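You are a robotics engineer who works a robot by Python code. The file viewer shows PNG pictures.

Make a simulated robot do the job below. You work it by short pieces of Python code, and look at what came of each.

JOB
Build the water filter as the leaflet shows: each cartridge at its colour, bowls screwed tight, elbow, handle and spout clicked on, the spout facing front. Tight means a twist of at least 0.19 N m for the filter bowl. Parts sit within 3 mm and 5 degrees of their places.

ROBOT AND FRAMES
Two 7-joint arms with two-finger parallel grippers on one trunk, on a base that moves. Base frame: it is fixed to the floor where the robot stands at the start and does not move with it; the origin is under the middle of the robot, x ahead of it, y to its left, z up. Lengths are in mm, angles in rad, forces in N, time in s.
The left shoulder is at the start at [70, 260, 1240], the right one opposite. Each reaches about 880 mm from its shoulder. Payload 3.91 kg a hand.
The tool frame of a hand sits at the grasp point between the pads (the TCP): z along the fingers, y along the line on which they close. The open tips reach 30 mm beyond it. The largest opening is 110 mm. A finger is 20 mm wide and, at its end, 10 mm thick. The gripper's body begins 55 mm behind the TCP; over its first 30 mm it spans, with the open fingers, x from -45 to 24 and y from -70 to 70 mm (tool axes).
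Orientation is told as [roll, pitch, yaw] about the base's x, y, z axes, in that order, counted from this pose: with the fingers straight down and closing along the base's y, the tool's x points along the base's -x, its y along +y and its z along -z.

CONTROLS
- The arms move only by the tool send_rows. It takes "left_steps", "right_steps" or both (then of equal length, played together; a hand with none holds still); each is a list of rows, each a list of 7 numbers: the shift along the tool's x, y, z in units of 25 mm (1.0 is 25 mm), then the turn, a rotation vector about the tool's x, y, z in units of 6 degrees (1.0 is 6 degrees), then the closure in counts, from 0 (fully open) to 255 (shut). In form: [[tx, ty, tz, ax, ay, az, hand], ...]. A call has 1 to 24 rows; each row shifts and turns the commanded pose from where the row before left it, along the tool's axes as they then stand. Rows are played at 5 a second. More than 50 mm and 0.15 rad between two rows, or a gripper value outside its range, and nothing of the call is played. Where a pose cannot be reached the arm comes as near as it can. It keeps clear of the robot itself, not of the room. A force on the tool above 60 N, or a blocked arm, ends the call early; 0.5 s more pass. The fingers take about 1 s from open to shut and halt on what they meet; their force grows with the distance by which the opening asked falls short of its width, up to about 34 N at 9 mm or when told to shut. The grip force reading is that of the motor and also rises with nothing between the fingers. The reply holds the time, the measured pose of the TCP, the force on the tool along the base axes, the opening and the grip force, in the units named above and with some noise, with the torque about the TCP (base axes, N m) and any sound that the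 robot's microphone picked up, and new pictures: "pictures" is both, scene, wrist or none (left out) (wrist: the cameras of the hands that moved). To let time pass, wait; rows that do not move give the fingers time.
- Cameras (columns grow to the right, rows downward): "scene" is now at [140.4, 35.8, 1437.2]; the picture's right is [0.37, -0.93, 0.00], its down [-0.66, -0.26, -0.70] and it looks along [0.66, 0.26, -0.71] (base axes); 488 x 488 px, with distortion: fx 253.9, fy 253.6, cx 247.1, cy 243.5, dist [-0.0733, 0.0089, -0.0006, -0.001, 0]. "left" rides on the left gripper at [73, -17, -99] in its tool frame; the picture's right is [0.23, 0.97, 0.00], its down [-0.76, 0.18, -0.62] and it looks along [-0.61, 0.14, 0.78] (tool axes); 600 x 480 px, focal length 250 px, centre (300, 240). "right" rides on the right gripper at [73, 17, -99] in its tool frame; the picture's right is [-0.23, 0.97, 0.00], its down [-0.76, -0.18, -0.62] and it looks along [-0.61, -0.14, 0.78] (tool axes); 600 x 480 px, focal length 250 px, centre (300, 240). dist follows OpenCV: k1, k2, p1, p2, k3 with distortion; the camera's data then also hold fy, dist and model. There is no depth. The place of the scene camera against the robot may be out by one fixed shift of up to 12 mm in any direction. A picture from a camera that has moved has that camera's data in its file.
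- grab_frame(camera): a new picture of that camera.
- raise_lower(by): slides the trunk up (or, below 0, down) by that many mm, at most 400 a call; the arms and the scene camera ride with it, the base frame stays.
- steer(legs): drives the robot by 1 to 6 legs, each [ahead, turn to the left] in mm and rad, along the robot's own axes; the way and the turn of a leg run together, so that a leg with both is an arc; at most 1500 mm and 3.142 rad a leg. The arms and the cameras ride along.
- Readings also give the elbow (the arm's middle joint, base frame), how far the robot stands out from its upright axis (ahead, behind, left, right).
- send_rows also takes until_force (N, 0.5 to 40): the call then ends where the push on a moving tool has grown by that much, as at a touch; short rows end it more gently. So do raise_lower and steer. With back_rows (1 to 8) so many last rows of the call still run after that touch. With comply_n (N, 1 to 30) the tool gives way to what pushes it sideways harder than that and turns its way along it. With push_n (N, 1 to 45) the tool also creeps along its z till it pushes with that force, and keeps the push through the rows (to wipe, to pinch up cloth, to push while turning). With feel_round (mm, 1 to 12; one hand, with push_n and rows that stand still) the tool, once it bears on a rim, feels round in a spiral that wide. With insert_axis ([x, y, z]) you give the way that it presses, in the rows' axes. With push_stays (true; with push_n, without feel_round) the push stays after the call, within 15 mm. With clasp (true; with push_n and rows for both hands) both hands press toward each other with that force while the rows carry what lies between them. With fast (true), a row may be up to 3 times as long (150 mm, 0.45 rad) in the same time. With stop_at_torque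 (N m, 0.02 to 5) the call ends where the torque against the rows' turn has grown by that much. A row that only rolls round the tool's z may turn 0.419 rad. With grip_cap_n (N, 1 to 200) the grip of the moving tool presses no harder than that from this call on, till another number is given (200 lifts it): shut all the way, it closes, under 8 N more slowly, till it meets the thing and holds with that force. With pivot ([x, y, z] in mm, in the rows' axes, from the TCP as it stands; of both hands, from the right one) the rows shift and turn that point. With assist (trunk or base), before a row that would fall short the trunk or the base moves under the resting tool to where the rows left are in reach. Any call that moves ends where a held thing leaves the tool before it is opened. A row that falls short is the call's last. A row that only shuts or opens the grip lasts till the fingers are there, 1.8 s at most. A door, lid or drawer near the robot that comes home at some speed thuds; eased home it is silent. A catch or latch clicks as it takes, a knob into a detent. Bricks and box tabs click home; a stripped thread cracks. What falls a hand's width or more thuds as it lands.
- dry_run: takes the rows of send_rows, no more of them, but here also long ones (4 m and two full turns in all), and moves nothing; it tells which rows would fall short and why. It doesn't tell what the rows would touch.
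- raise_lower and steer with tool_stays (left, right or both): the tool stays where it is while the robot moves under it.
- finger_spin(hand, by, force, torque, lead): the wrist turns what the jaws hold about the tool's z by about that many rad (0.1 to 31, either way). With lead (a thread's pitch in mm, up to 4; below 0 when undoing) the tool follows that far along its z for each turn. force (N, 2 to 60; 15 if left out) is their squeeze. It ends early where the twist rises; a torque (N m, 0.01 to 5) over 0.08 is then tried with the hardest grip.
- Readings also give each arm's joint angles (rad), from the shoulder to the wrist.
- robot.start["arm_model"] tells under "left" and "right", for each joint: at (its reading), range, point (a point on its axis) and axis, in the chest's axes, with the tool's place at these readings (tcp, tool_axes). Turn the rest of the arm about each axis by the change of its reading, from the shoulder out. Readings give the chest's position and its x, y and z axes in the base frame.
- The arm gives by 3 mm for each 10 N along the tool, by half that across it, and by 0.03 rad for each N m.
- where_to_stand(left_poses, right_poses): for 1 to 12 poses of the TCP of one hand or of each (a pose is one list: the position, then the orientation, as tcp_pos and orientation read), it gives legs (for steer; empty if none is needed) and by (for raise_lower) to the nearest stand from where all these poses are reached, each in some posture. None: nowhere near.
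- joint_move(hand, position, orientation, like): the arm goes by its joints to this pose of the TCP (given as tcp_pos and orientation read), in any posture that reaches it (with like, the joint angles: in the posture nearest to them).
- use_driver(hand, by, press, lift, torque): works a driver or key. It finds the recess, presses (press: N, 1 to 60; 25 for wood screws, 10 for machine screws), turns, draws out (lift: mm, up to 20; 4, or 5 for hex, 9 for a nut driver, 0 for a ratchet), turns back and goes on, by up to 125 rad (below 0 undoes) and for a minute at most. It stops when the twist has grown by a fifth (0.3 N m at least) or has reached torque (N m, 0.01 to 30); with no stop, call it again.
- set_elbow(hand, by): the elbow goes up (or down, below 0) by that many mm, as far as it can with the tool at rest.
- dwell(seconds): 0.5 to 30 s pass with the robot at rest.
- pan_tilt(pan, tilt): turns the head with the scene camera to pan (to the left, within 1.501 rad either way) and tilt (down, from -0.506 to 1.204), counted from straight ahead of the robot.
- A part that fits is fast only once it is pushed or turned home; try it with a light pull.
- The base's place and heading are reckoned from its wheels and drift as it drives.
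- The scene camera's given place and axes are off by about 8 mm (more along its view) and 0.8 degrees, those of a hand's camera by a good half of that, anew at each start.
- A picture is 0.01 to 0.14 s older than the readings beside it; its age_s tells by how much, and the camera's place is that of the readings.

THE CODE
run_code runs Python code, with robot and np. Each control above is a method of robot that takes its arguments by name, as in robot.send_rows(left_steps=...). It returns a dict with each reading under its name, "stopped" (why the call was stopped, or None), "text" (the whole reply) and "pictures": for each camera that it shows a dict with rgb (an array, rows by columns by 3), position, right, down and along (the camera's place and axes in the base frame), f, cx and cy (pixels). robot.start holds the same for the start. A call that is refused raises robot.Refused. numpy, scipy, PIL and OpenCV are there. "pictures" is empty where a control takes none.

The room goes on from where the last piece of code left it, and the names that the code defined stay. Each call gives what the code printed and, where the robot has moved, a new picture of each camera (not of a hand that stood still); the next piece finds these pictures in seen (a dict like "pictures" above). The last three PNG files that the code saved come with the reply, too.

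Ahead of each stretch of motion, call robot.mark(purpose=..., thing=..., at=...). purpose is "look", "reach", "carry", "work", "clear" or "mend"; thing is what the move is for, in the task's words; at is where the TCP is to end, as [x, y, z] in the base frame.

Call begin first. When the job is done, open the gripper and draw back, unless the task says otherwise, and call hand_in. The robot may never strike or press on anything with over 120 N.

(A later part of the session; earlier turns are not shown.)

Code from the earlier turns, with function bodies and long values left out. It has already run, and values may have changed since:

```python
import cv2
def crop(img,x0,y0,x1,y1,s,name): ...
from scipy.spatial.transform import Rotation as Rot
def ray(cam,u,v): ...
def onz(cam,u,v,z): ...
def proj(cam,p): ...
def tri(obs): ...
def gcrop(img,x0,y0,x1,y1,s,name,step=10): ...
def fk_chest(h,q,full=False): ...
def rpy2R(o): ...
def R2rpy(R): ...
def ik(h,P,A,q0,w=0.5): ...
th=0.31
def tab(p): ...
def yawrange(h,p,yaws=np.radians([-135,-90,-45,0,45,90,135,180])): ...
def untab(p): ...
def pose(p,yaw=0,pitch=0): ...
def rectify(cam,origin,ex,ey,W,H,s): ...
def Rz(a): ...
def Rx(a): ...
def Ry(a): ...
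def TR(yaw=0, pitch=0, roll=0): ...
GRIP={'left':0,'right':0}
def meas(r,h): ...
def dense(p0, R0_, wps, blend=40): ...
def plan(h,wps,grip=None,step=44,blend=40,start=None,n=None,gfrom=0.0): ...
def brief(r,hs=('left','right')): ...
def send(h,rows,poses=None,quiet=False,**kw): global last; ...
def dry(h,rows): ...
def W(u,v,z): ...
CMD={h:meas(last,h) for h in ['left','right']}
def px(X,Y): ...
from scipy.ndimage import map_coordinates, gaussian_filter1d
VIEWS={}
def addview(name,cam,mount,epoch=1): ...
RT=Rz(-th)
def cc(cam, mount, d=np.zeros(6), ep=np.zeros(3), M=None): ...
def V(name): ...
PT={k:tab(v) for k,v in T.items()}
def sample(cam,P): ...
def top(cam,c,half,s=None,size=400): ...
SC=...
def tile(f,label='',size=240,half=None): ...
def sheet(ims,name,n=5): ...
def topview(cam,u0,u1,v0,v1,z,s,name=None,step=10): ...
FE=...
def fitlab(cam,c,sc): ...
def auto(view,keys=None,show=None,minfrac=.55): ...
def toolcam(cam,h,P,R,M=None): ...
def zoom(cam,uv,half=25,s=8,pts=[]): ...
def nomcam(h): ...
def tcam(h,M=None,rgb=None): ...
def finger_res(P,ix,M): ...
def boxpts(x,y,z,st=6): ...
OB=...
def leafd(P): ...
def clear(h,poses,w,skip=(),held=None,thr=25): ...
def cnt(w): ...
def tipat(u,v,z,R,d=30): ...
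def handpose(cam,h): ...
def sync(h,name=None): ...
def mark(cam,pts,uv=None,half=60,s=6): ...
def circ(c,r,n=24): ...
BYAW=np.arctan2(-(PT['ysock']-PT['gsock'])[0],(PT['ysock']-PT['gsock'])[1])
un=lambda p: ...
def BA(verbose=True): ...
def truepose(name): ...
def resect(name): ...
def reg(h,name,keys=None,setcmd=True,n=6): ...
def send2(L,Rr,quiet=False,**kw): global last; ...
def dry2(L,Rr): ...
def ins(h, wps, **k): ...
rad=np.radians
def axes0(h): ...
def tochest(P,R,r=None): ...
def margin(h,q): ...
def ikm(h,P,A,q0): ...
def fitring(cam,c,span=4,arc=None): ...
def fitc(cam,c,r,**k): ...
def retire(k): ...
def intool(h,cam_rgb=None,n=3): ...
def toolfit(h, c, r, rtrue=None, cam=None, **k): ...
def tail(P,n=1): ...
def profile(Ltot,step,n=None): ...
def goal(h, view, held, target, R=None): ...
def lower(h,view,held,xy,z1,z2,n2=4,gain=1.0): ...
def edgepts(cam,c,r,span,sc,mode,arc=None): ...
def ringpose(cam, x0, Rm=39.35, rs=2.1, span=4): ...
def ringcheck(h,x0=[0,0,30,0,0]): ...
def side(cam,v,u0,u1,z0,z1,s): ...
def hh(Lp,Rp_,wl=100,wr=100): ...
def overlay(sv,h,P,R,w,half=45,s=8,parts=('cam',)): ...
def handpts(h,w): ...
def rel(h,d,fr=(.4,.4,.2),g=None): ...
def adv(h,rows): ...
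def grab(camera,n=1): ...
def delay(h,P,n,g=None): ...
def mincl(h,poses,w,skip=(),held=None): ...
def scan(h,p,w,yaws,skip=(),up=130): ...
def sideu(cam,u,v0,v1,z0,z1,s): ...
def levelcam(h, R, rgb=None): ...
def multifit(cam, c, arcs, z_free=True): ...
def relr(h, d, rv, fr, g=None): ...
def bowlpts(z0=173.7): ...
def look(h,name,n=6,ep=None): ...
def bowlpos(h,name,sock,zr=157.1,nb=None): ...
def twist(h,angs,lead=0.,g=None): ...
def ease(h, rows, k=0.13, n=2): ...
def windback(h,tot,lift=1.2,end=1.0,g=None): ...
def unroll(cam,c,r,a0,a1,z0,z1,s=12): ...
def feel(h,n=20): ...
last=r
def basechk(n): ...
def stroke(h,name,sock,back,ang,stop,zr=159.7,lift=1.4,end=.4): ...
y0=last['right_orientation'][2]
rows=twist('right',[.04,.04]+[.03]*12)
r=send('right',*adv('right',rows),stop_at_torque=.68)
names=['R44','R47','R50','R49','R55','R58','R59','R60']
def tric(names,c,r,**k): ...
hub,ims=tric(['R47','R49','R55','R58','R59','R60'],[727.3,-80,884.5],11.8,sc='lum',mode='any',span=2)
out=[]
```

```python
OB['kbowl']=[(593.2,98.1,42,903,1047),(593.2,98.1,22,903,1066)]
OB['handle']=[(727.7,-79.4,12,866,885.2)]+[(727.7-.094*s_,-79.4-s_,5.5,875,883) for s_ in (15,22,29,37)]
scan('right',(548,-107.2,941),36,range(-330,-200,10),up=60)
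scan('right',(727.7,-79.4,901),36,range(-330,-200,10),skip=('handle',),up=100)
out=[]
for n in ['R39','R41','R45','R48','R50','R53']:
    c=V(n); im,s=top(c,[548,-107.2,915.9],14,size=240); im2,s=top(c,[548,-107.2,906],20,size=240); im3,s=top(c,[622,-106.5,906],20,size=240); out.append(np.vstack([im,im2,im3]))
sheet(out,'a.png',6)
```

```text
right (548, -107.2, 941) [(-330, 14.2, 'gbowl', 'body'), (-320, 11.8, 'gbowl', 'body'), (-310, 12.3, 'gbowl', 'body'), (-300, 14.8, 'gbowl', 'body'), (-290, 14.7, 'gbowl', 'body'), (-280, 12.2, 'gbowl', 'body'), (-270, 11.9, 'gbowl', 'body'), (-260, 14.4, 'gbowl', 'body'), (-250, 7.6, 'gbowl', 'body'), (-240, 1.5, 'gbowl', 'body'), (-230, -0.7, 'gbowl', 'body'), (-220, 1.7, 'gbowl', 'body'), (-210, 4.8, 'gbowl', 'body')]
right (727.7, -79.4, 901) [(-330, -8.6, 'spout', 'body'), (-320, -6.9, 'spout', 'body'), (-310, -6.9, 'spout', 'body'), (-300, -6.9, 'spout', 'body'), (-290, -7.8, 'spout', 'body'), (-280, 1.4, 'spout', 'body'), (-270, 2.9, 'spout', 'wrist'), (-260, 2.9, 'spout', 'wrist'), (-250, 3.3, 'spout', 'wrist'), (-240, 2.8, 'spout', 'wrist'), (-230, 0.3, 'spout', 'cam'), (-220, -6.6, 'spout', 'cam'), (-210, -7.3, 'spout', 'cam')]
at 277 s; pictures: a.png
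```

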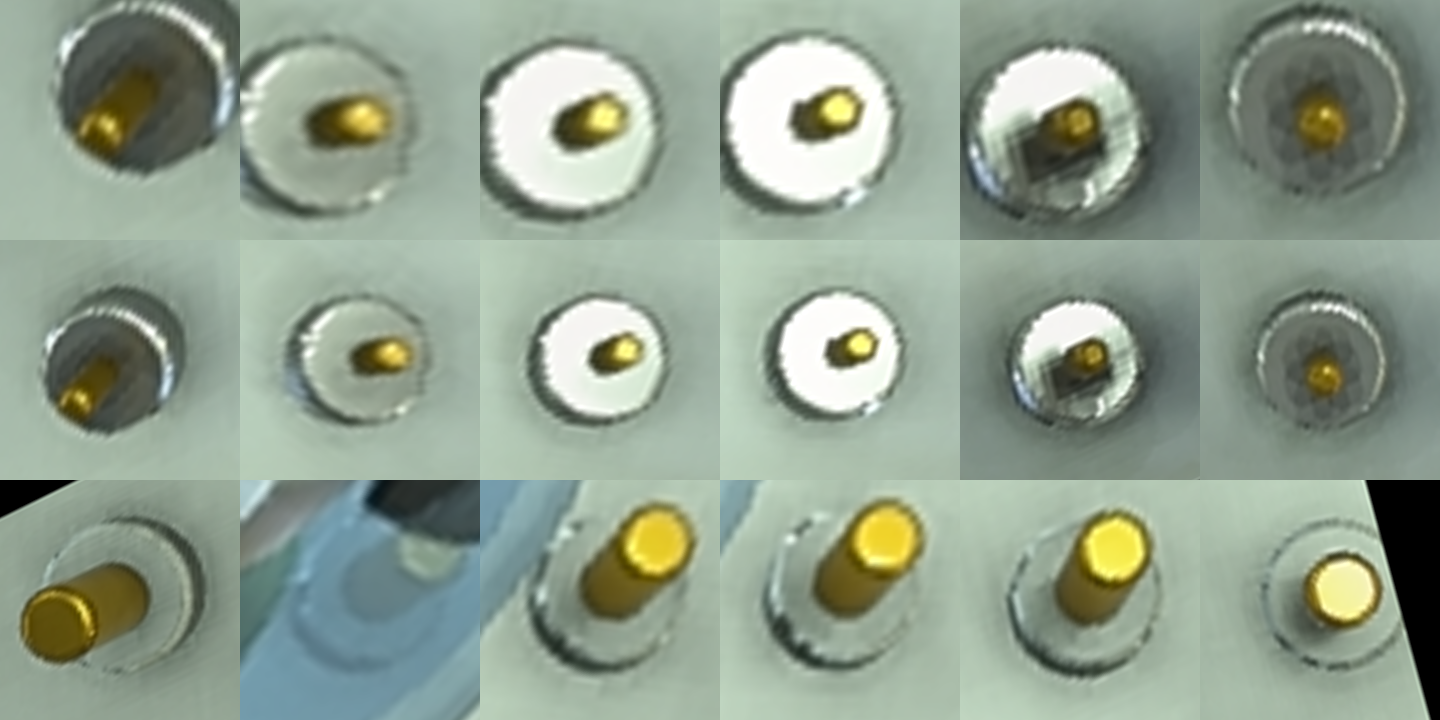

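```python
out=[]
for n in ['R58','R59','R60','R44','R47','R50']:
    c=V(n); out.append(cv2.resize(side(c,-124,730,890,860,1070,3),(400,525))); cv2.putText(out[-1],n,(60,50),0,.6,(255,0,255),2)
sheet(out,'a.png',3)
print([ (n,np.round(V(n)['position'])) for n in VIEWS if n[0]=='R' and VIEWS[n]['epoch']==3])
```

```text
[('R11', array([ 715.,    9., 1207.])), ('R13', array([ 826., -421., 1048.])), ('R14', array([ 820., -423.,  999.])), ('R15', array([ 823., -423.,  998.])), ('R17', array([ 633.,  -84., 1060.])), ('R18', array([ 634.,  -84., 1046.])), ('R20', array([ 632.,  -83., 1072.])), ('R21', array([ 785.,  -78., 1025.])), ('R23', array([ 639.,  -80., 1060.])), ('R24', array([ 804.,   31., 1026.])), ('R25', array([ 658.,   53., 1060.])), ('R26', array([ 887.,  -64., 1136.])), ('R29', array([ 660.,   55., 1157.])), ('R30', array([ 659.,   53., 1130.])), ('R31', array([ 787., -301., 1034.])), ('R34', array([ 653.,  -68., 1188.])), ('R35', array([ 684., -259., 1034.])), ('R36', array([ 624.,   23., 1187.])), ('R38', array([ 676., -222., 1169.])), ('R39', array([ 677., -221., 1139.])), ('R40', array([ 525.,   31., 1327.])), ('R41', array([ 524.,   32., 1194.])), ('R42', array([ 527.,   31., 1190.])), ('R43', array([ 672.,   -8., 1188.])), ('R44', array([ 527.,  -62., 1185.])), ('R45', array([ 512.,   -3., 1186.])), ('R46', array([ 5.130e+02, -1.000e+00,  1.187e+03])), ('R47', array([ 535.,  -70., 1184.])), ('R48', array([ 512.,  -12., 1182.])), ('R49', array([ 591.,  -94., 1181.])), ('R50', array([ 519.,  -47., 1180.])), ('R51', array([ 561.,   58., 1180.])), ('R52', array([ 560.,   60., 1181.])), ('R53', array([ 614.,  -94., 1180.])), ('R55', array([ 549.,  -83., 1180.])), ('R58', array([ 908., -205., 1197.])), ('R59', array([ 905., -198., 1141.])), ('R60', array([ 902.,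 -199., 1142.])), ('R64', array([ 523.,  139., 1331.])), ('R65', array([ 523.,  141., 1195.])), ('R66', array([ 525.,  139., 1191.])), ('R67', array([ 519.,   66., 1188.])), ('R68', array([ 520.,  129., 1189.])), ('R69', array([ 518.,  123., 1185.])), ('R70', array([ 523.,   61., 1181.])), ('R71', array([ 557.,  169., 1183.]))]
at 277 s; pictures: a.png
```

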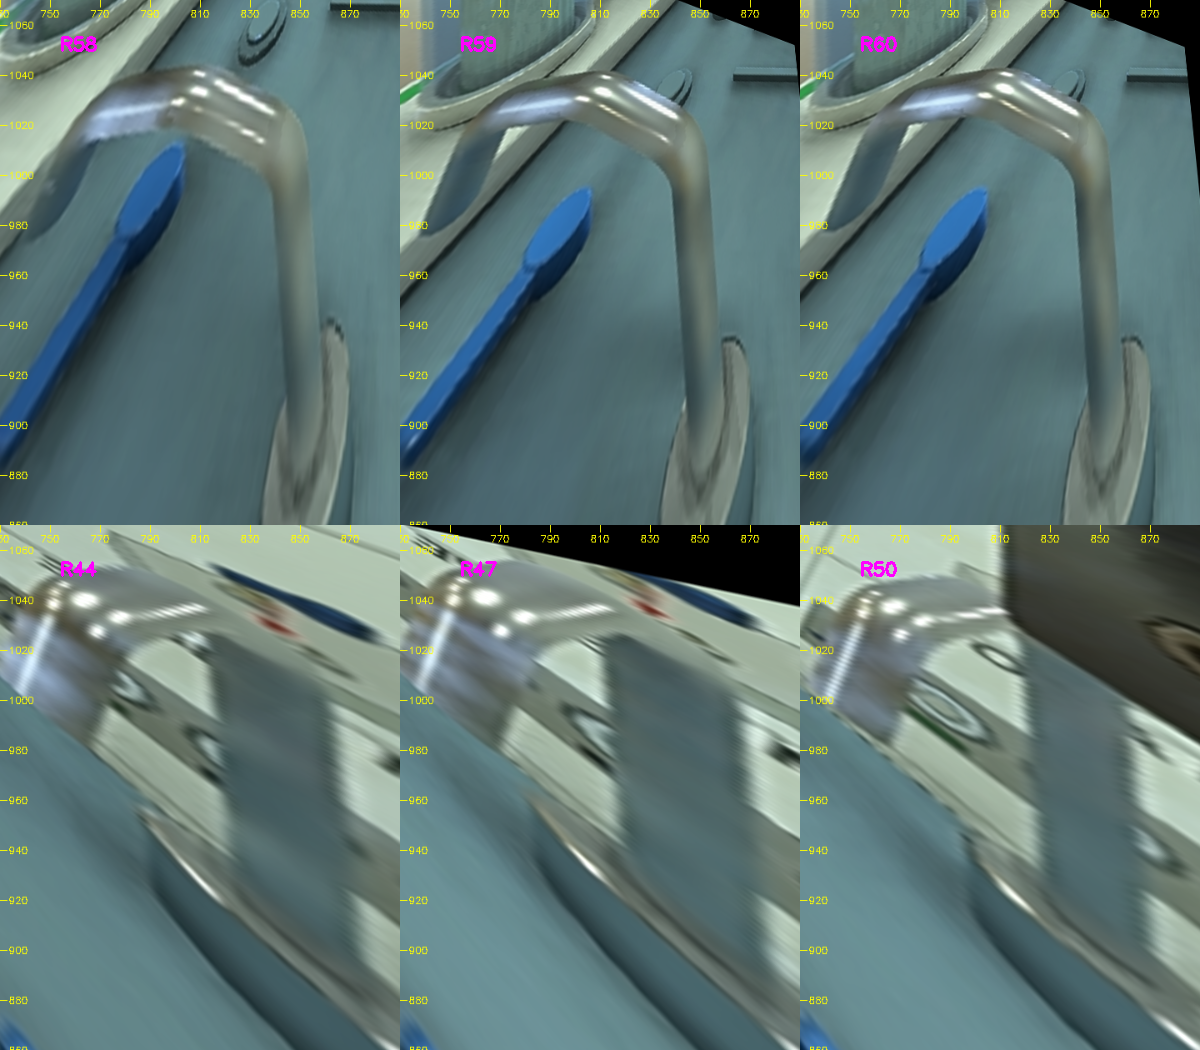

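```python
SP0=np.array([[850.8,-124,904],[850.8,-124,1008],[838,-124,1028],[808,-124,1037],[772,-124,1024],[756,-124,992]])
cands=[]
for n in VIEWS:
    if VIEWS[n]['epoch']!=3: continue
    c=V(n); uv=proj(c,SP0); ok=((SP0-c['position'])@c['along']>20)&(uv[:,0]>0)&(uv[:,0]<c['rgb'].shape[1])&(uv[:,1]>0)&(uv[:,1]<(280 if n[0]!='S' else 488))
    if ok.sum()>=3: cands.append((n,int(ok.sum()),np.round(c['position']).astype(int).tolist()))
print(cands)
def crop(c,P,size=420,m=25,pts=True):
    uv=proj(c,P); ce=(uv.min(0)+uv.max(0))/2; half=int(np.ptp(uv,axis=0).max()/2+m); s=size/(2*half)
    return cv2.resize(zoom(c,ce,half,s,uv if pts else []),(size,size))
out=[]
for n in ['R58','R59','R55','R47','R50','R44']+[c[0] for c in cands if c[0][0]=='R' and int(c[0][1:])<40][:5]+['S72']:
    im=crop(V(n),SP0); cv2.putText(im,n,(60,50),0,.6,(255,0,255),2); out.append(im)
sheet(out,'a.png',4)
```

```text
[('S11', 6, [326, 13, 1429]), ('S14', 6, [325, 13, 1428]), ('S20', 6, [325, 13, 1429]), ('R26', 6, [887, -64, 1136]), ('R40', 3, [525, 31, 1327]), ('S41', 6, [326, 13, 1428]), ('S42', 6, [325, 14, 1428]), ('R44', 3, [527, -62, 1185]), ('S44', 6, [325, 14, 1428]), ('L45', 3, [520, 227, 1329]), ('R47', 5, [535, -70, 1184]), ('S47', 6, [325, 13, 1427]), ('S50', 6, [325, 14, 1428]), ('S53', 6, [326, 13, 1428]), ('R58', 6, [908, -205, 1197]), ('R59', 6, [905, -198, 1141]), ('R60', 6, [902, -199, 1142]), ('S62', 6, [325, 13, 1429]), ('S67', 6, [325, 14, 1428]), ('S70', 6, [326, 14, 1427]), ('S72', 6, [325, 13, 1428])]
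at 277 s; pictures: a.png
```

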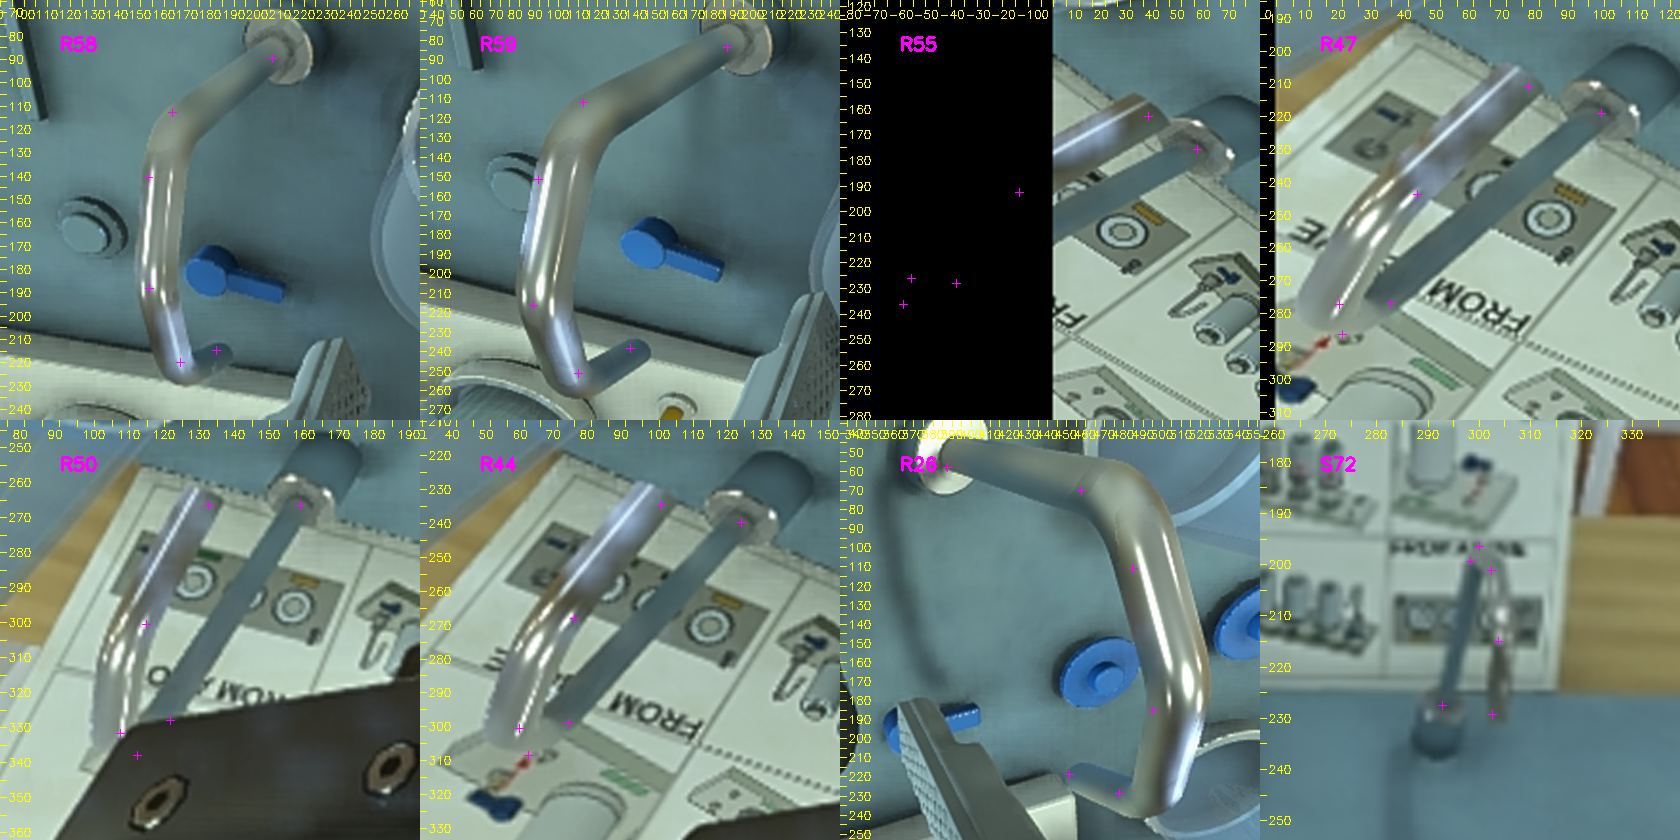

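```python
from scipy.optimize import minimize
from scipy.ndimage import gaussian_filter, map_coordinates
SV=['R58','R59','R60','R26','R47','R44','R55']
def spmodel(x):
    u,v,lu,lv,yaw,r=x[:6]; R=Rot.from_rotvec([-lv/100,lu/100,0]).as_matrix()@Rz(yaw/100)
    A=np.r_[[[0,5],[0,x[6]]],x[7:15].reshape(4,2)]
    return np.array([u,v,900])+np.c_[-A[:,0],0*A[:,0],A[:,1]]@R.T, r
def grads(sig):
    G={}
    for n in SV:
        im=VIEWS[n]['cam']['rgb'].astype(float); G[n]=[[gaussian_filter(im[...,k],sig,order=o) for k in range(3)] for o in ((0,1),(1,0))]
    return G
CV={n:V(n) for n in SV}
def sil(n,x):
    P,r=spmodel(x); c=CV[n]; U=[];N=[]
    for i in range(5):
        a,b=P[i],P[i+1]; t=np.linspace(.12,.88,24 if i==0 else 10)[:,None]; Q=a+(b-a)*t
        w=np.cross(b-a,Q-c['position']); w/=np.linalg.norm(w,axis=1)[:,None]
        for s in (1,-1):
            p=proj(c,Q+s*r*w); d=proj(c,Q+s*r*w+(b-a)*.01)-p; d/=np.linalg.norm(d,axis=1)[:,None]; U.append(p); N.append(np.c_[-d[:,1],d[:,0]])
    return np.vstack(U),np.vstack(N)
def score(x,G):
    s=0
    for n in SV:
        U,N=sil(n,x); co=[U[:,1],U[:,0]]
        g=np.array([map_coordinates(G[n][0][k],co,order=1)*N[:,0]+map_coordinates(G[n][1][k],co,order=1)*N[:,1] for k in range(3)])
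        s+=np.tanh(np.linalg.norm(g,axis=0)/20).sum()
    return -s
# rough start from hand-picked bends
def pk(*o): return tri([(V(n),a,b) for n,a,b in o])
for o in [(('R59',114,121),('R26',481,75),('R58',166,121)),(('R59',92,213),('R26',506,187),('R58',153,189)),(('R59',111,255),('R26',499,234),('R58',165,224)),(('R59',148,241),('R26',452,218),('R58',183,216),('R47',74,207))]:
    print(pk(*o))
```

```text
(array([ 848.65147161, -128.46266439, 1016.12440532]), [array([-0.2,  3.1]), array([-0.9, -2.5]), array([ 0.1, -0.5])])
(array([ 809.17855054, -125.80856065, 1039.046606  ]), [array([-3.9,  4.5]), array([-2.5, -3.8]), array([ 2. , -0.6])])
(array([ 775.99976867, -127.98684717, 1033.48200111]), [array([-3.6,  3.9]), array([-2.1, -2.8]), array([ 1.9, -0.8])])
(array([ 754.04600263, -126.8467567 ,  990.23062982]), [array([-5.6, -1.1]), array([2.5, 0.1]), array([ 3.1, -0.1]), array([ 1.1, -0.5])])
at 277 s; pictures: none, as the robot has not moved
```

```python
x=np.array([851.5,-125,-1.5,-1.5,0,5.7,116, 37,139, 73,132, 92,93, 0,0])
def spmodel(x):
    u,v,lu,lv,yaw,r=x[:6]; R=Rot.from_rotvec([-lv/100,lu/100,0]).as_matrix()@Rz(yaw/100)
    A=np.r_[[[0,5],[0,x[6]]],x[7:13].reshape(3,2)]
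    return np.array([u,v,900])+np.c_[-A[:,0],0*A[:,0],A[:,1]]@R.T, r
def sil(n,x):
    P,r=spmodel(x); c=CV[n]; U=[];N=[]
    for i in range(4):
        a,b=P[i],P[i+1]; t=np.linspace(.12,.88,24 if i==0 else 10)[:,None]; Q=a+(b-a)*t
        w=np.cross(b-a,Q-c['position']); w/=np.linalg.norm(w,axis=1)[:,None]
        for s in (1,-1):
            p=proj(c,Q+s*r*w); d=proj(c,Q+s*r*w+(b-a)*.01)-p; d/=np.linalg.norm(d,axis=1)[:,None]; U.append(p); N.append(np.c_[-d[:,1],d[:,0]])
    return np.vstack(U),np.vstack(N)
x=x[:13].astype(float)
for sig in (2.,1.2,.8):
    G=grads(sig)
    s=minimize(lambda y: score(y,G)+200*(y[5]-5.7)**2*(sig>1),x,method='L-BFGS-B',options=dict(eps=.05,maxiter=60)); x=s.x; print(sig,round(s.fun,1),np.round(x,1))
SPX=x; P,r_=spmodel(x); print(np.round(P,1))
out=[]
for n in SV+['S72']:
    if n not in CV: CV[n]=V(n)
    c=CV[n]; U,N=sil(n,x); uv=proj(c,P); ce=(uv.min(0)+uv.max(0))/2; half=int(np.ptp(uv,axis=0).max()/2+22); s=420/(2*half)
    im=cv2.resize(zoom(c,ce,half,s),(420,420))
    for q in U: cv2.circle(im,tuple(int(round(a)) for a in (q-ce+half)*s),1,(255,0,255),-1)
    cv2.putText(im,n,(60,50),0,.6,(255,0,255),2); out.append(im)
sheet(out,'a.png',4)
```

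```text
2.0 -315.3 [ 854.8 -125.3   -4.9   -2.3   -2.7    5.6  118.2   35.9  142.5   76.5
  133.8   97.1   94.6]
1.2 -392.5 [ 854.6 -125.6   -4.7   -1.9   -2.3    5.5  118.1   35.6  142.7   76.2
  133.6   97.1   94.8]
0.8 -441.7 [ 854.6 -125.6   -4.7   -1.8   -2.3    5.3  118.1   35.6  142.7   76.2
  133.6   97.1   94.8]
[[ 854.4 -125.7  905. ]
 [ 849.1 -127.8 1017.9]
 [ 812.4 -127.4 1040.8]
 [ 772.3 -126.3 1029.8]
 [ 753.2 -125.1  990.2]]
at 277 s; pictures: a.png
```

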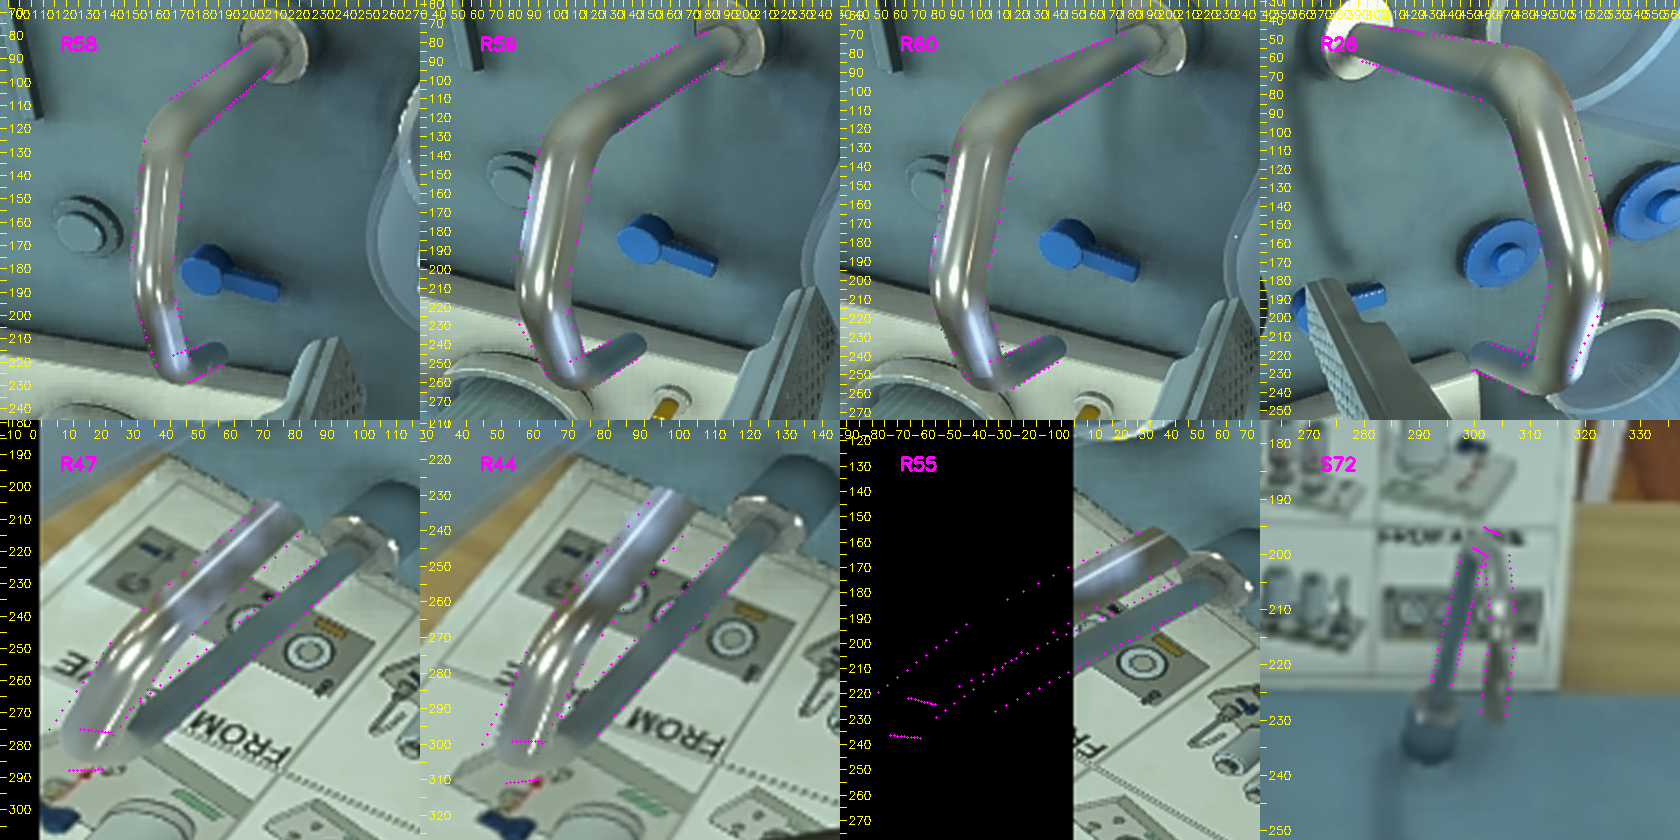

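```python
P,r_=spmodel(SPX); segs=[]
for a,b in zip(P[:-1],P[1:]):
    for t in np.linspace(0,1,int(np.linalg.norm(b-a)/4)+1): q=a+(b-a)*t; segs.append((q[0],q[1],6.,q[2]-4.5,q[2]+4.5))
segs.append((752,-125,6,983,990)); OB['spout']=segs+[(855,-125.5,14,866,906)]
scan('right',(727.7,-79.4,902),36,range(-300,-230,5),skip=('handle',),up=100)
scan('right',(548,-107.2,943),36,range(-300,-230,5),up=60)
out=[]
for sn,rn in (('S53','R53'),('S47','R47'),('S41','R41')):
    c=V(sn); Pp,R=truepose(rn); H=handpts('right',43); ce=proj(c,tab(Pp+R@[0,0,-90])); im=zoom(c,ce,75,4)
    raw=im.copy()
    for k,col in (('body',(255,0,255)),('cam',(255,255,0)),('wrist',(0,255,0))):
        Q=(H[k]@R.T+Pp)@RT.T
        if k=='wrist': Q=Q[200:]
        hull=cv2.convexHull(((proj(c,Q)-ce+75)*4).astype(np.int32)); cv2.polylines(im,[hull],True,col,1)
    out.append(np.clip(im.astype(float)**.75*4.2,0,255).astype(np.uint8))
sheet(out,'a.png',3)
```

```text
right (727.7, -79.4, 902) [(-300, -4.2, 'spout', 'body'), (-295, -4.4, 'spout', 'body'), (-290, -2.6, 'spout', 'body'), (-285, 1.5, 'spout', 'body'), (-280, 5.9, 'spout', 'body'), (-275, 10.4, 'spout', 'body'), (-270, 10.8, 'spout', 'wrist'), (-265, 10.9, 'spout', 'wrist'), (-260, 10.8, 'spout', 'wrist'), (-255, 11.3, 'spout', 'wrist'), (-250, 11.1, 'spout', 'wrist'), (-245, 11.0, 'spout', 'wrist'), (-240, 8.1, 'spout', 'cam'), (-235, 4.5, 'spout', 'cam')]
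right (548, -107.2, 943) [(-300, 14.8, 'gbowl', 'body'), (-295, 15.1, 'gbowl', 'body'), (-290, 14.7, 'gbowl', 'body'), (-285, 13.4, 'gbowl', 'body'), (-280, 12.2, 'gbowl', 'body'), (-275, 11.7, 'gbowl', 'body'), (-270, 11.9, 'gbowl', 'body'), (-265, 12.8, 'gbowl', 'body'), (-260, 14.4, 'gbowl', 'body'), (-255, 11.7, 'gbowl', 'body'), (-250, 7.6, 'gbowl', 'body'), (-245, 4.2, 'gbowl', 'body'), (-240, 1.5, 'gbowl', 'body'), (-235, -0.1, 'gbowl', 'body')]
at 277 s; pictures: a.png
```

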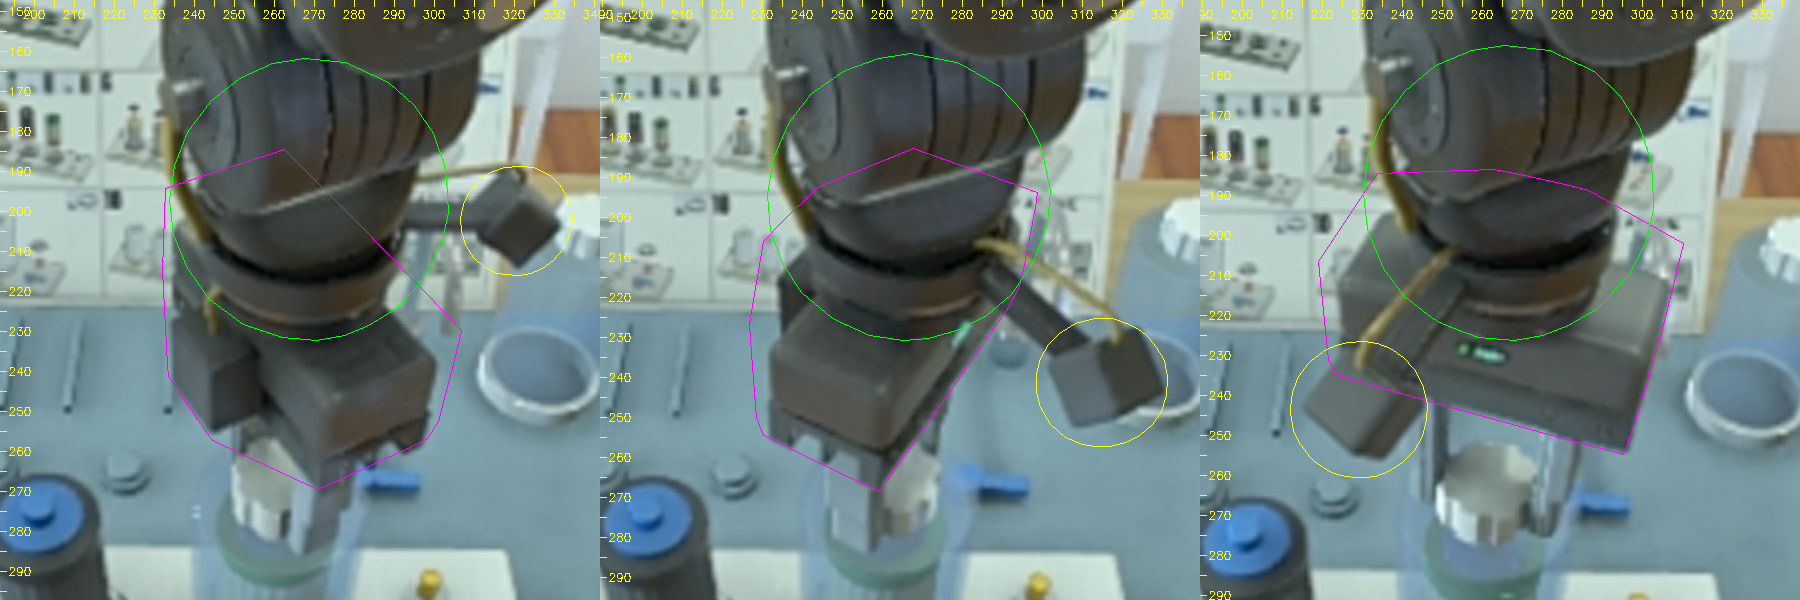

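```python
A_R=adv('right',twist('right',[.025])+rel('right',[0,0,0],(0,),g=cnt(62)))
g0=dict(GRIP); GRIP['right']=cnt(62)
p=tab(CMD['right'][0]); yr=last['right_orientation'][2]-th; print(np.degrees(yr))
RhP=TR(rad(-266)); RhS=TR(rad(-261.2))
RP=plan('right',[(W(p[0],p[1],1130),TR(yr-.1)),(W(705,-45,1120),TR(rad(-258))),(W(726,-76,1040),RhP),(W(727.7,-79,942),RhP)],blend=45,step=38,grip=cnt(40),gfrom=.3,start=A_R[1][-1])
GRIP.update(g0)
print(len(RP[0])); clear('right',RP[1],62,skip=('kcart',),thr=45)
dry('right',A_R[0]+RP[0])
ins('right',[(W(p[0],p[1],1130),TR(yr)),(W(727.7,-79.4,1100),RhP),(W(727.7,-79.4,902),RhP),(W(700,-125,960),RhP),(W(548,-125,985),RhS),(W(548,-107.2,940),RhS)])
print(np.round([tab(q) for q,_ in RP[1]]))
```

```text
-196.63911528889852
18
clear {'spout': (16.7, 'body', 17), 'handle': (32.9, 'finger', 17), 'gbowl': (29.2, 'finger', 6.5), 'ybowl': (34.2, 'finger', 0), 'kbowl': (7.4, 'finger', 0)}
dry 20 every row is in reach
right every row is in reach
[[ 593.   97. 1094.]
 [ 594.   95. 1119.]
 [ 602.   84. 1129.]
 [ 615.   68. 1128.]
 [ 628.   52. 1127.]
 [ 641.   36. 1126.]
 [ 653.   20. 1125.]
 [ 666.    4. 1123.]
 [ 679.  -12. 1122.]
 [ 691.  -28. 1121.]
 [ 703.  -43. 1111.]
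 [ 713.  -57. 1089.]
 [ 721.  -68. 1056.]
 [ 725.  -75. 1021.]
 [ 727.  -78.  986.]
 [ 727.  -78.  960.]
 [ 728.  -79.  946.]
 [ 728.  -79.  942.]]
at 277 s; pictures: scene
```

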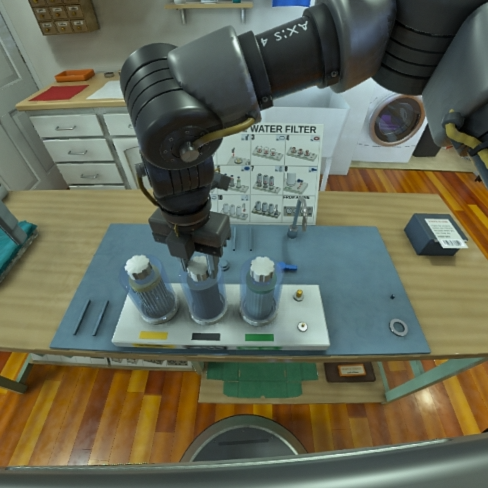

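```python
robot.mark(purpose='clear',thing='let go of the third bowl',at=list(CMD['right'][0]))
r=send('right',*A_R); assert r['right_width']>57
robot.mark(purpose='reach',thing='handle',at=list(W(727.7,-79.4,942)))
r=send('right',*RP)
PT['hub']=np.array([727.7,-79.4,885.1]); FE['hub']=dict(r=11.8,sc='lum',mode='any',span=3)
ims=reg('right','R73',['hub','collar'],setcmd=False,n=8)
t=intool('right',VIEWS['R73']['cam']['rgb'])
f=toolfit('right',[0,0,57],11.8,11.8,cam=t,sc='lum',mode='any',span=3.5)
im,s=top(t,[10,0,59.5],40,size=640); cv2.line(im,(320,0),(320,640),(255,0,255))
sheet([tile(f,'hub',640),im],'a.png',2)
```

```text
t 277.6 stopped: None
right tab [ 592.9   97.1 1081.6] rpy [0.0, -0.01, -3.128] F [0.1, 0.3, 0.0] M [-0.03, 0.0, -0.01] w 61.9 g 0.1 q [2.096, -0.155, -1.826, 1.766, -1.122, 0.45, 0.742]
  >> right joints allow a turn about the tool's z of: [2.269, -3.491]
  err [ 0.2  0.4 -0.1] [ 0.001 -0.001  0.019]
t 281.6 stopped: None
right tab [729.7 -75.  943. ] rpy [0.0, 0.0, 1.966] F [0.5, -0.5, 0.7] M [0.0, -0.01, 0.0] w 39.3 g 0.0 q [1.784, 0.211, -2.066, 1.628, -1.108, 0.183, 1.379]
  >> right joints allow a turn about the tool's z of: [1.745, -4.538]
  err [2. 4. 1.] [0.    0.    0.015]
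R73 cam-cmd [4.4 2.2 0.2] [ 2.3 -0.  14.7] read-cmd [2. 4. 1.]
R73 {'hub': [1.38, -0.43, 11.56, 0.78]}
R73 resect 1 [-1.3 -0.   0.1] [0.  0.4 0.2] res 0.3
 true [731.3 -77.  942.5] vs plan [3.6 2.  0.5] [ 2.4  0.4 13.9]
right tool [ 2.46  3.8  57.  ] r 11.55 frac 0.78 -> [ 0.65  3.36 60.64]
at 282 s; pictures: scene, right, a.png
```

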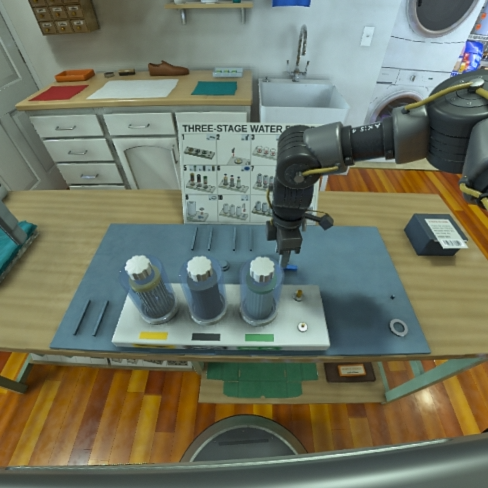

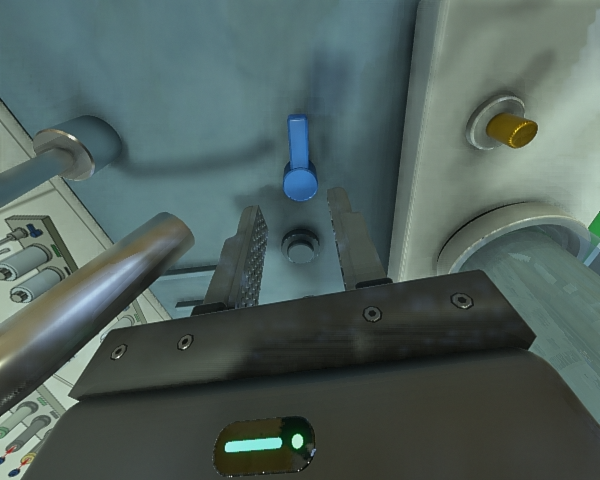

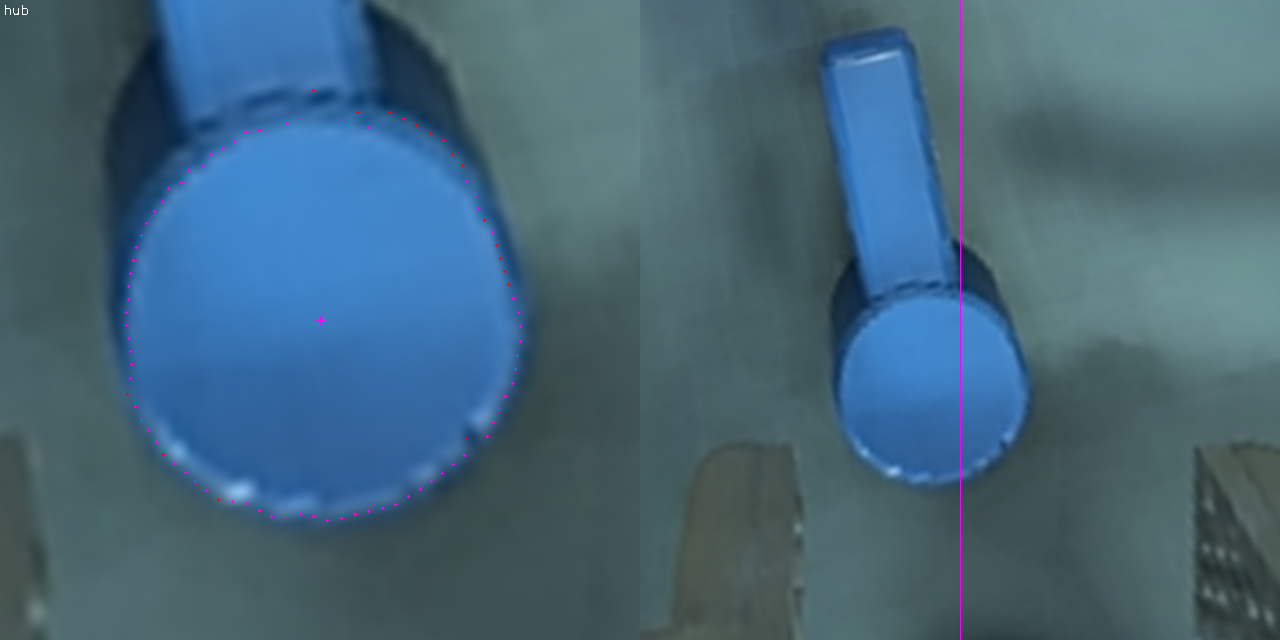

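```python
rows=rel('right',[1.3,2.9,14],(.35,.65))+rel('right',[0,0,25.8],(.38,.33,.2,.09))
robot.mark(purpose='reach',thing='handle',at=list(W(727.7,-79.4,902.5)))
r=send('right',*adv('right',rows))
ims=reg('right','R74',['hub','collar'],setcmd=False,n=8)
t=intool('right',VIEWS['R74']['cam']['rgb'])
f=toolfit('right',[0,0,17.4],11.7,11.7,cam=t,sc='lum',mode='any',span=2.5)
im,s=top(t,[10,0,20],40,size=640); cv2.line(im,(320,0),(320,640),(255,0,255))
sheet([tile(f,'hub',640),im],'a.png',2)
```

```text
t 283.1 stopped: None
right tab [727.2 -77.8 901.5] rpy [0.0, 0.0, 1.966] F [-0.1, 0.4, -0.4] M [-0.01, 0.03, -0.02] w 39.3 g 0.1 q [1.707, 0.208, -2.089, 1.602, -1.075, 0.119, 1.361]
  >> right joints allow a turn about the tool's z of: [1.745, -4.538]
  err [ 2.3  2.7 -0.7] [0.    0.    0.015]
R74 cam-cmd [3.3 0.8 0.3] [ 1.2 -1.8 15.2] read-cmd [ 2.3  2.7 -0.7]
R74 {'hub': [0.93, -1.66, 12.11, 0.58]}
R74 resect 1 [-1.1  0.8  0.4] [0.3 0.3 0.2] res 0.5
 true [727.8 -79.2 903.1] vs plan [2.9 1.3 0.9] [ 1.5 -1.6 14.4]
right tool [ 0.95  0.11 17.4 ] r 12.03 frac 0.46 -> [ 2.91  0.56 14.38]
at 283 s; pictures: scene, right, a.png
```

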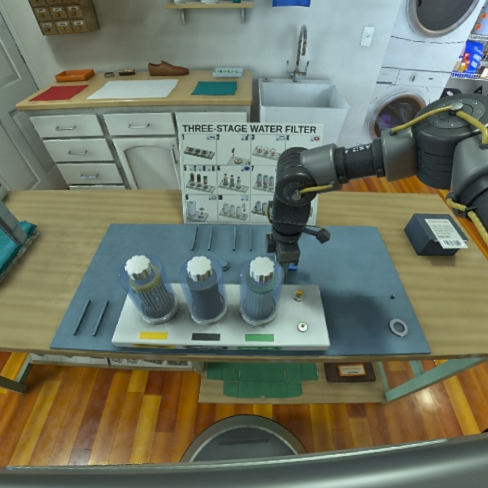

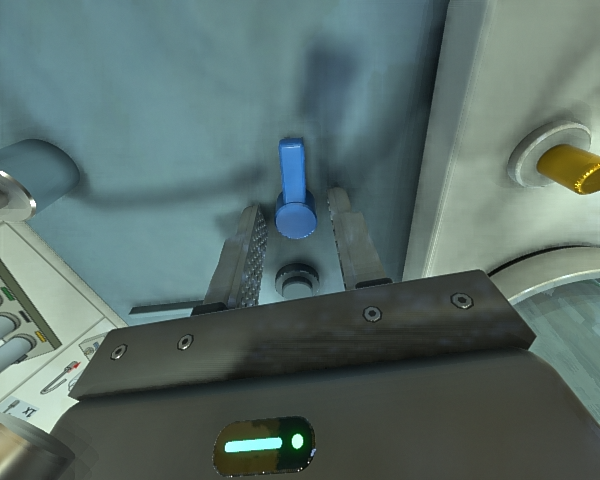

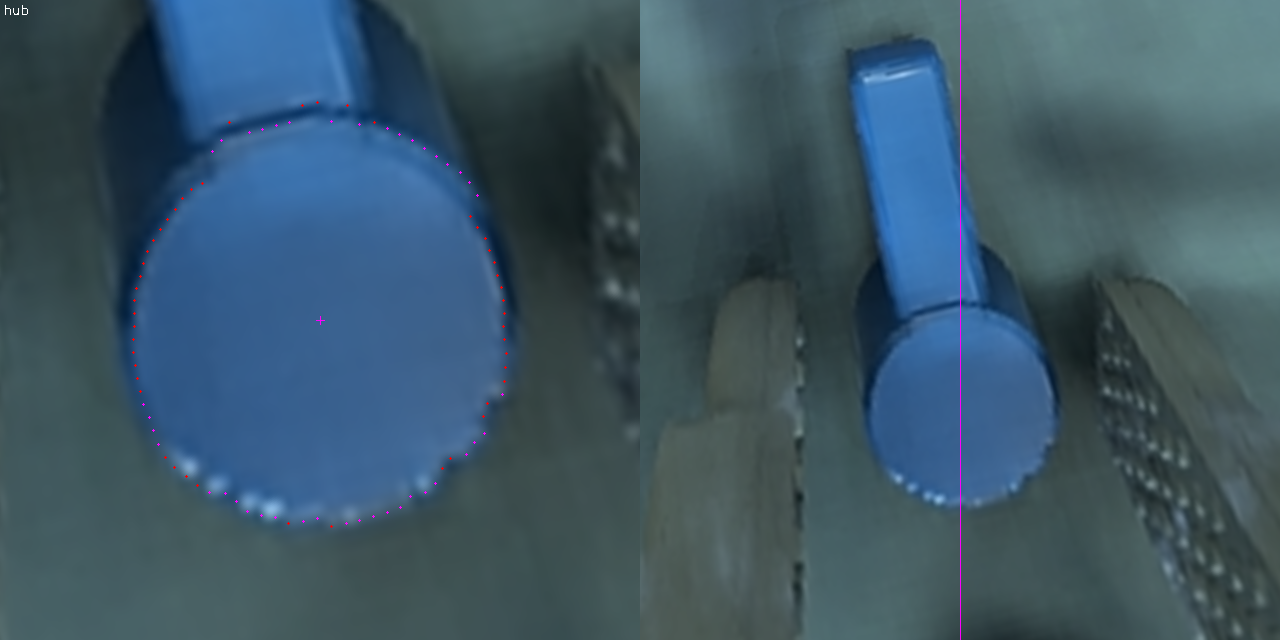

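```python
robot.mark(purpose='reach',thing='handle',at=list(CMD['right'][0]))
r=send('right',*adv('right',rel('right',[0,0,0],(0,),g=255)))
c=look('right','R75',8); t=intool('right',c['rgb'])
f=toolfit('right',[0,0,18],11.7,11.7,cam=t,sc='lum',mode='any',span=2)
def lever(t,z,c0,a0=10):
    # edges of the lever's sides in the tool frame
    o=[]
    for s in np.arange(15,38,1.):
        l=np.array([np.cos(rad(a0)),np.sin(rad(a0))]); m=np.array([-l[1],l[0]]); ts=np.arange(-10,10,.05)
        P=np.c_[np.array(c0[:2])+s*l+ts[:,None]*m,np.full(len(ts),z)]; a=SC['blue'](sample(t,P)); g=gaussian_filter1d(a,6,order=1,mode='nearest')
        o.append((s,ts[g.argmax()],ts[g.argmin()]))
    o=np.array(o); k=np.polyfit(o[:,0],(o[:,1]+o[:,2])/2,1); print('lever angle %.2f offset at hub %.2f width %.2f'%(a0+np.degrees(np.arctan(k[0])),k[1],np.mean(o[:,2]-o[:,1]))); return a0+np.degrees(np.arctan(k[0]))
la=lever(t,20.5,[0,0]); lever(intool('right',VIEWS['R74']['cam']['rgb']),20.5,[0,0])
im,s=top(t,[10,0,20],40,size=640); cv2.line(im,(320,0),(320,640),(255,0,255))
sheet([tile(f,'hub',640),im],'a.png',2)
# lever direction in table = angle of tool x (yaw+180) minus la
want=-90+np.degrees(BYAW); yawS=want+la-180; print('yaw at peg',yawS)
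OB.pop('handle'); retire('hub')
p=tab(CMD['right'][0]); RhS=TR(rad(yawS)-.0144)
RP=plan('right',[(W(p[0],p[1],1022),RhP),(W(640,-113,1034),TR(rad(-264))),(W(549,-113,1020),RhS),(W(547,-108.5,960),RhS)],blend=35,step=32)
print(len(RP[0])); clear('right',RP[1],24,thr=45); dry('right',RP[0])
```

```text
t 283.9 stopped: None
right tab [727.4 -77.7 901.3] rpy [0.0, 0.0, 1.966] F [0.3, 0.0, -0.7] M [0.0, 0.01, 0.01] w 22.6 g 33.8 q [1.707, 0.206, -2.089, 1.602, -1.075, 0.119, 1.361]
  >> right joints allow a turn about the tool's z of: [1.745, -4.538]
  err [ 2.5  2.8 -0.9] [0.    0.    0.015]
R75 cam-cmd [3.5 0.9 0.1] [ 1.1 -1.8 15.1] read-cmd [ 2.5  2.8 -0.9]
right tool [ 0.38 -0.64 18.  ] r 12.28 frac 0.61 -> [ 3.86  0.22 12.69]
lever angle 11.79 offset at hub -0.63 width 11.78
lever angle 11.12 offset at hub 0.04 width 11.77
yaw at peg -258.8326834707319
15
clear {'spout': (14.3, 'body', 0), 'gcart': (29.7, 'body', 14), 'gbowl': (16.1, 'body', 14)}
dry 15 every row is in reach
at 284 s; pictures: scene, right, a.png
```

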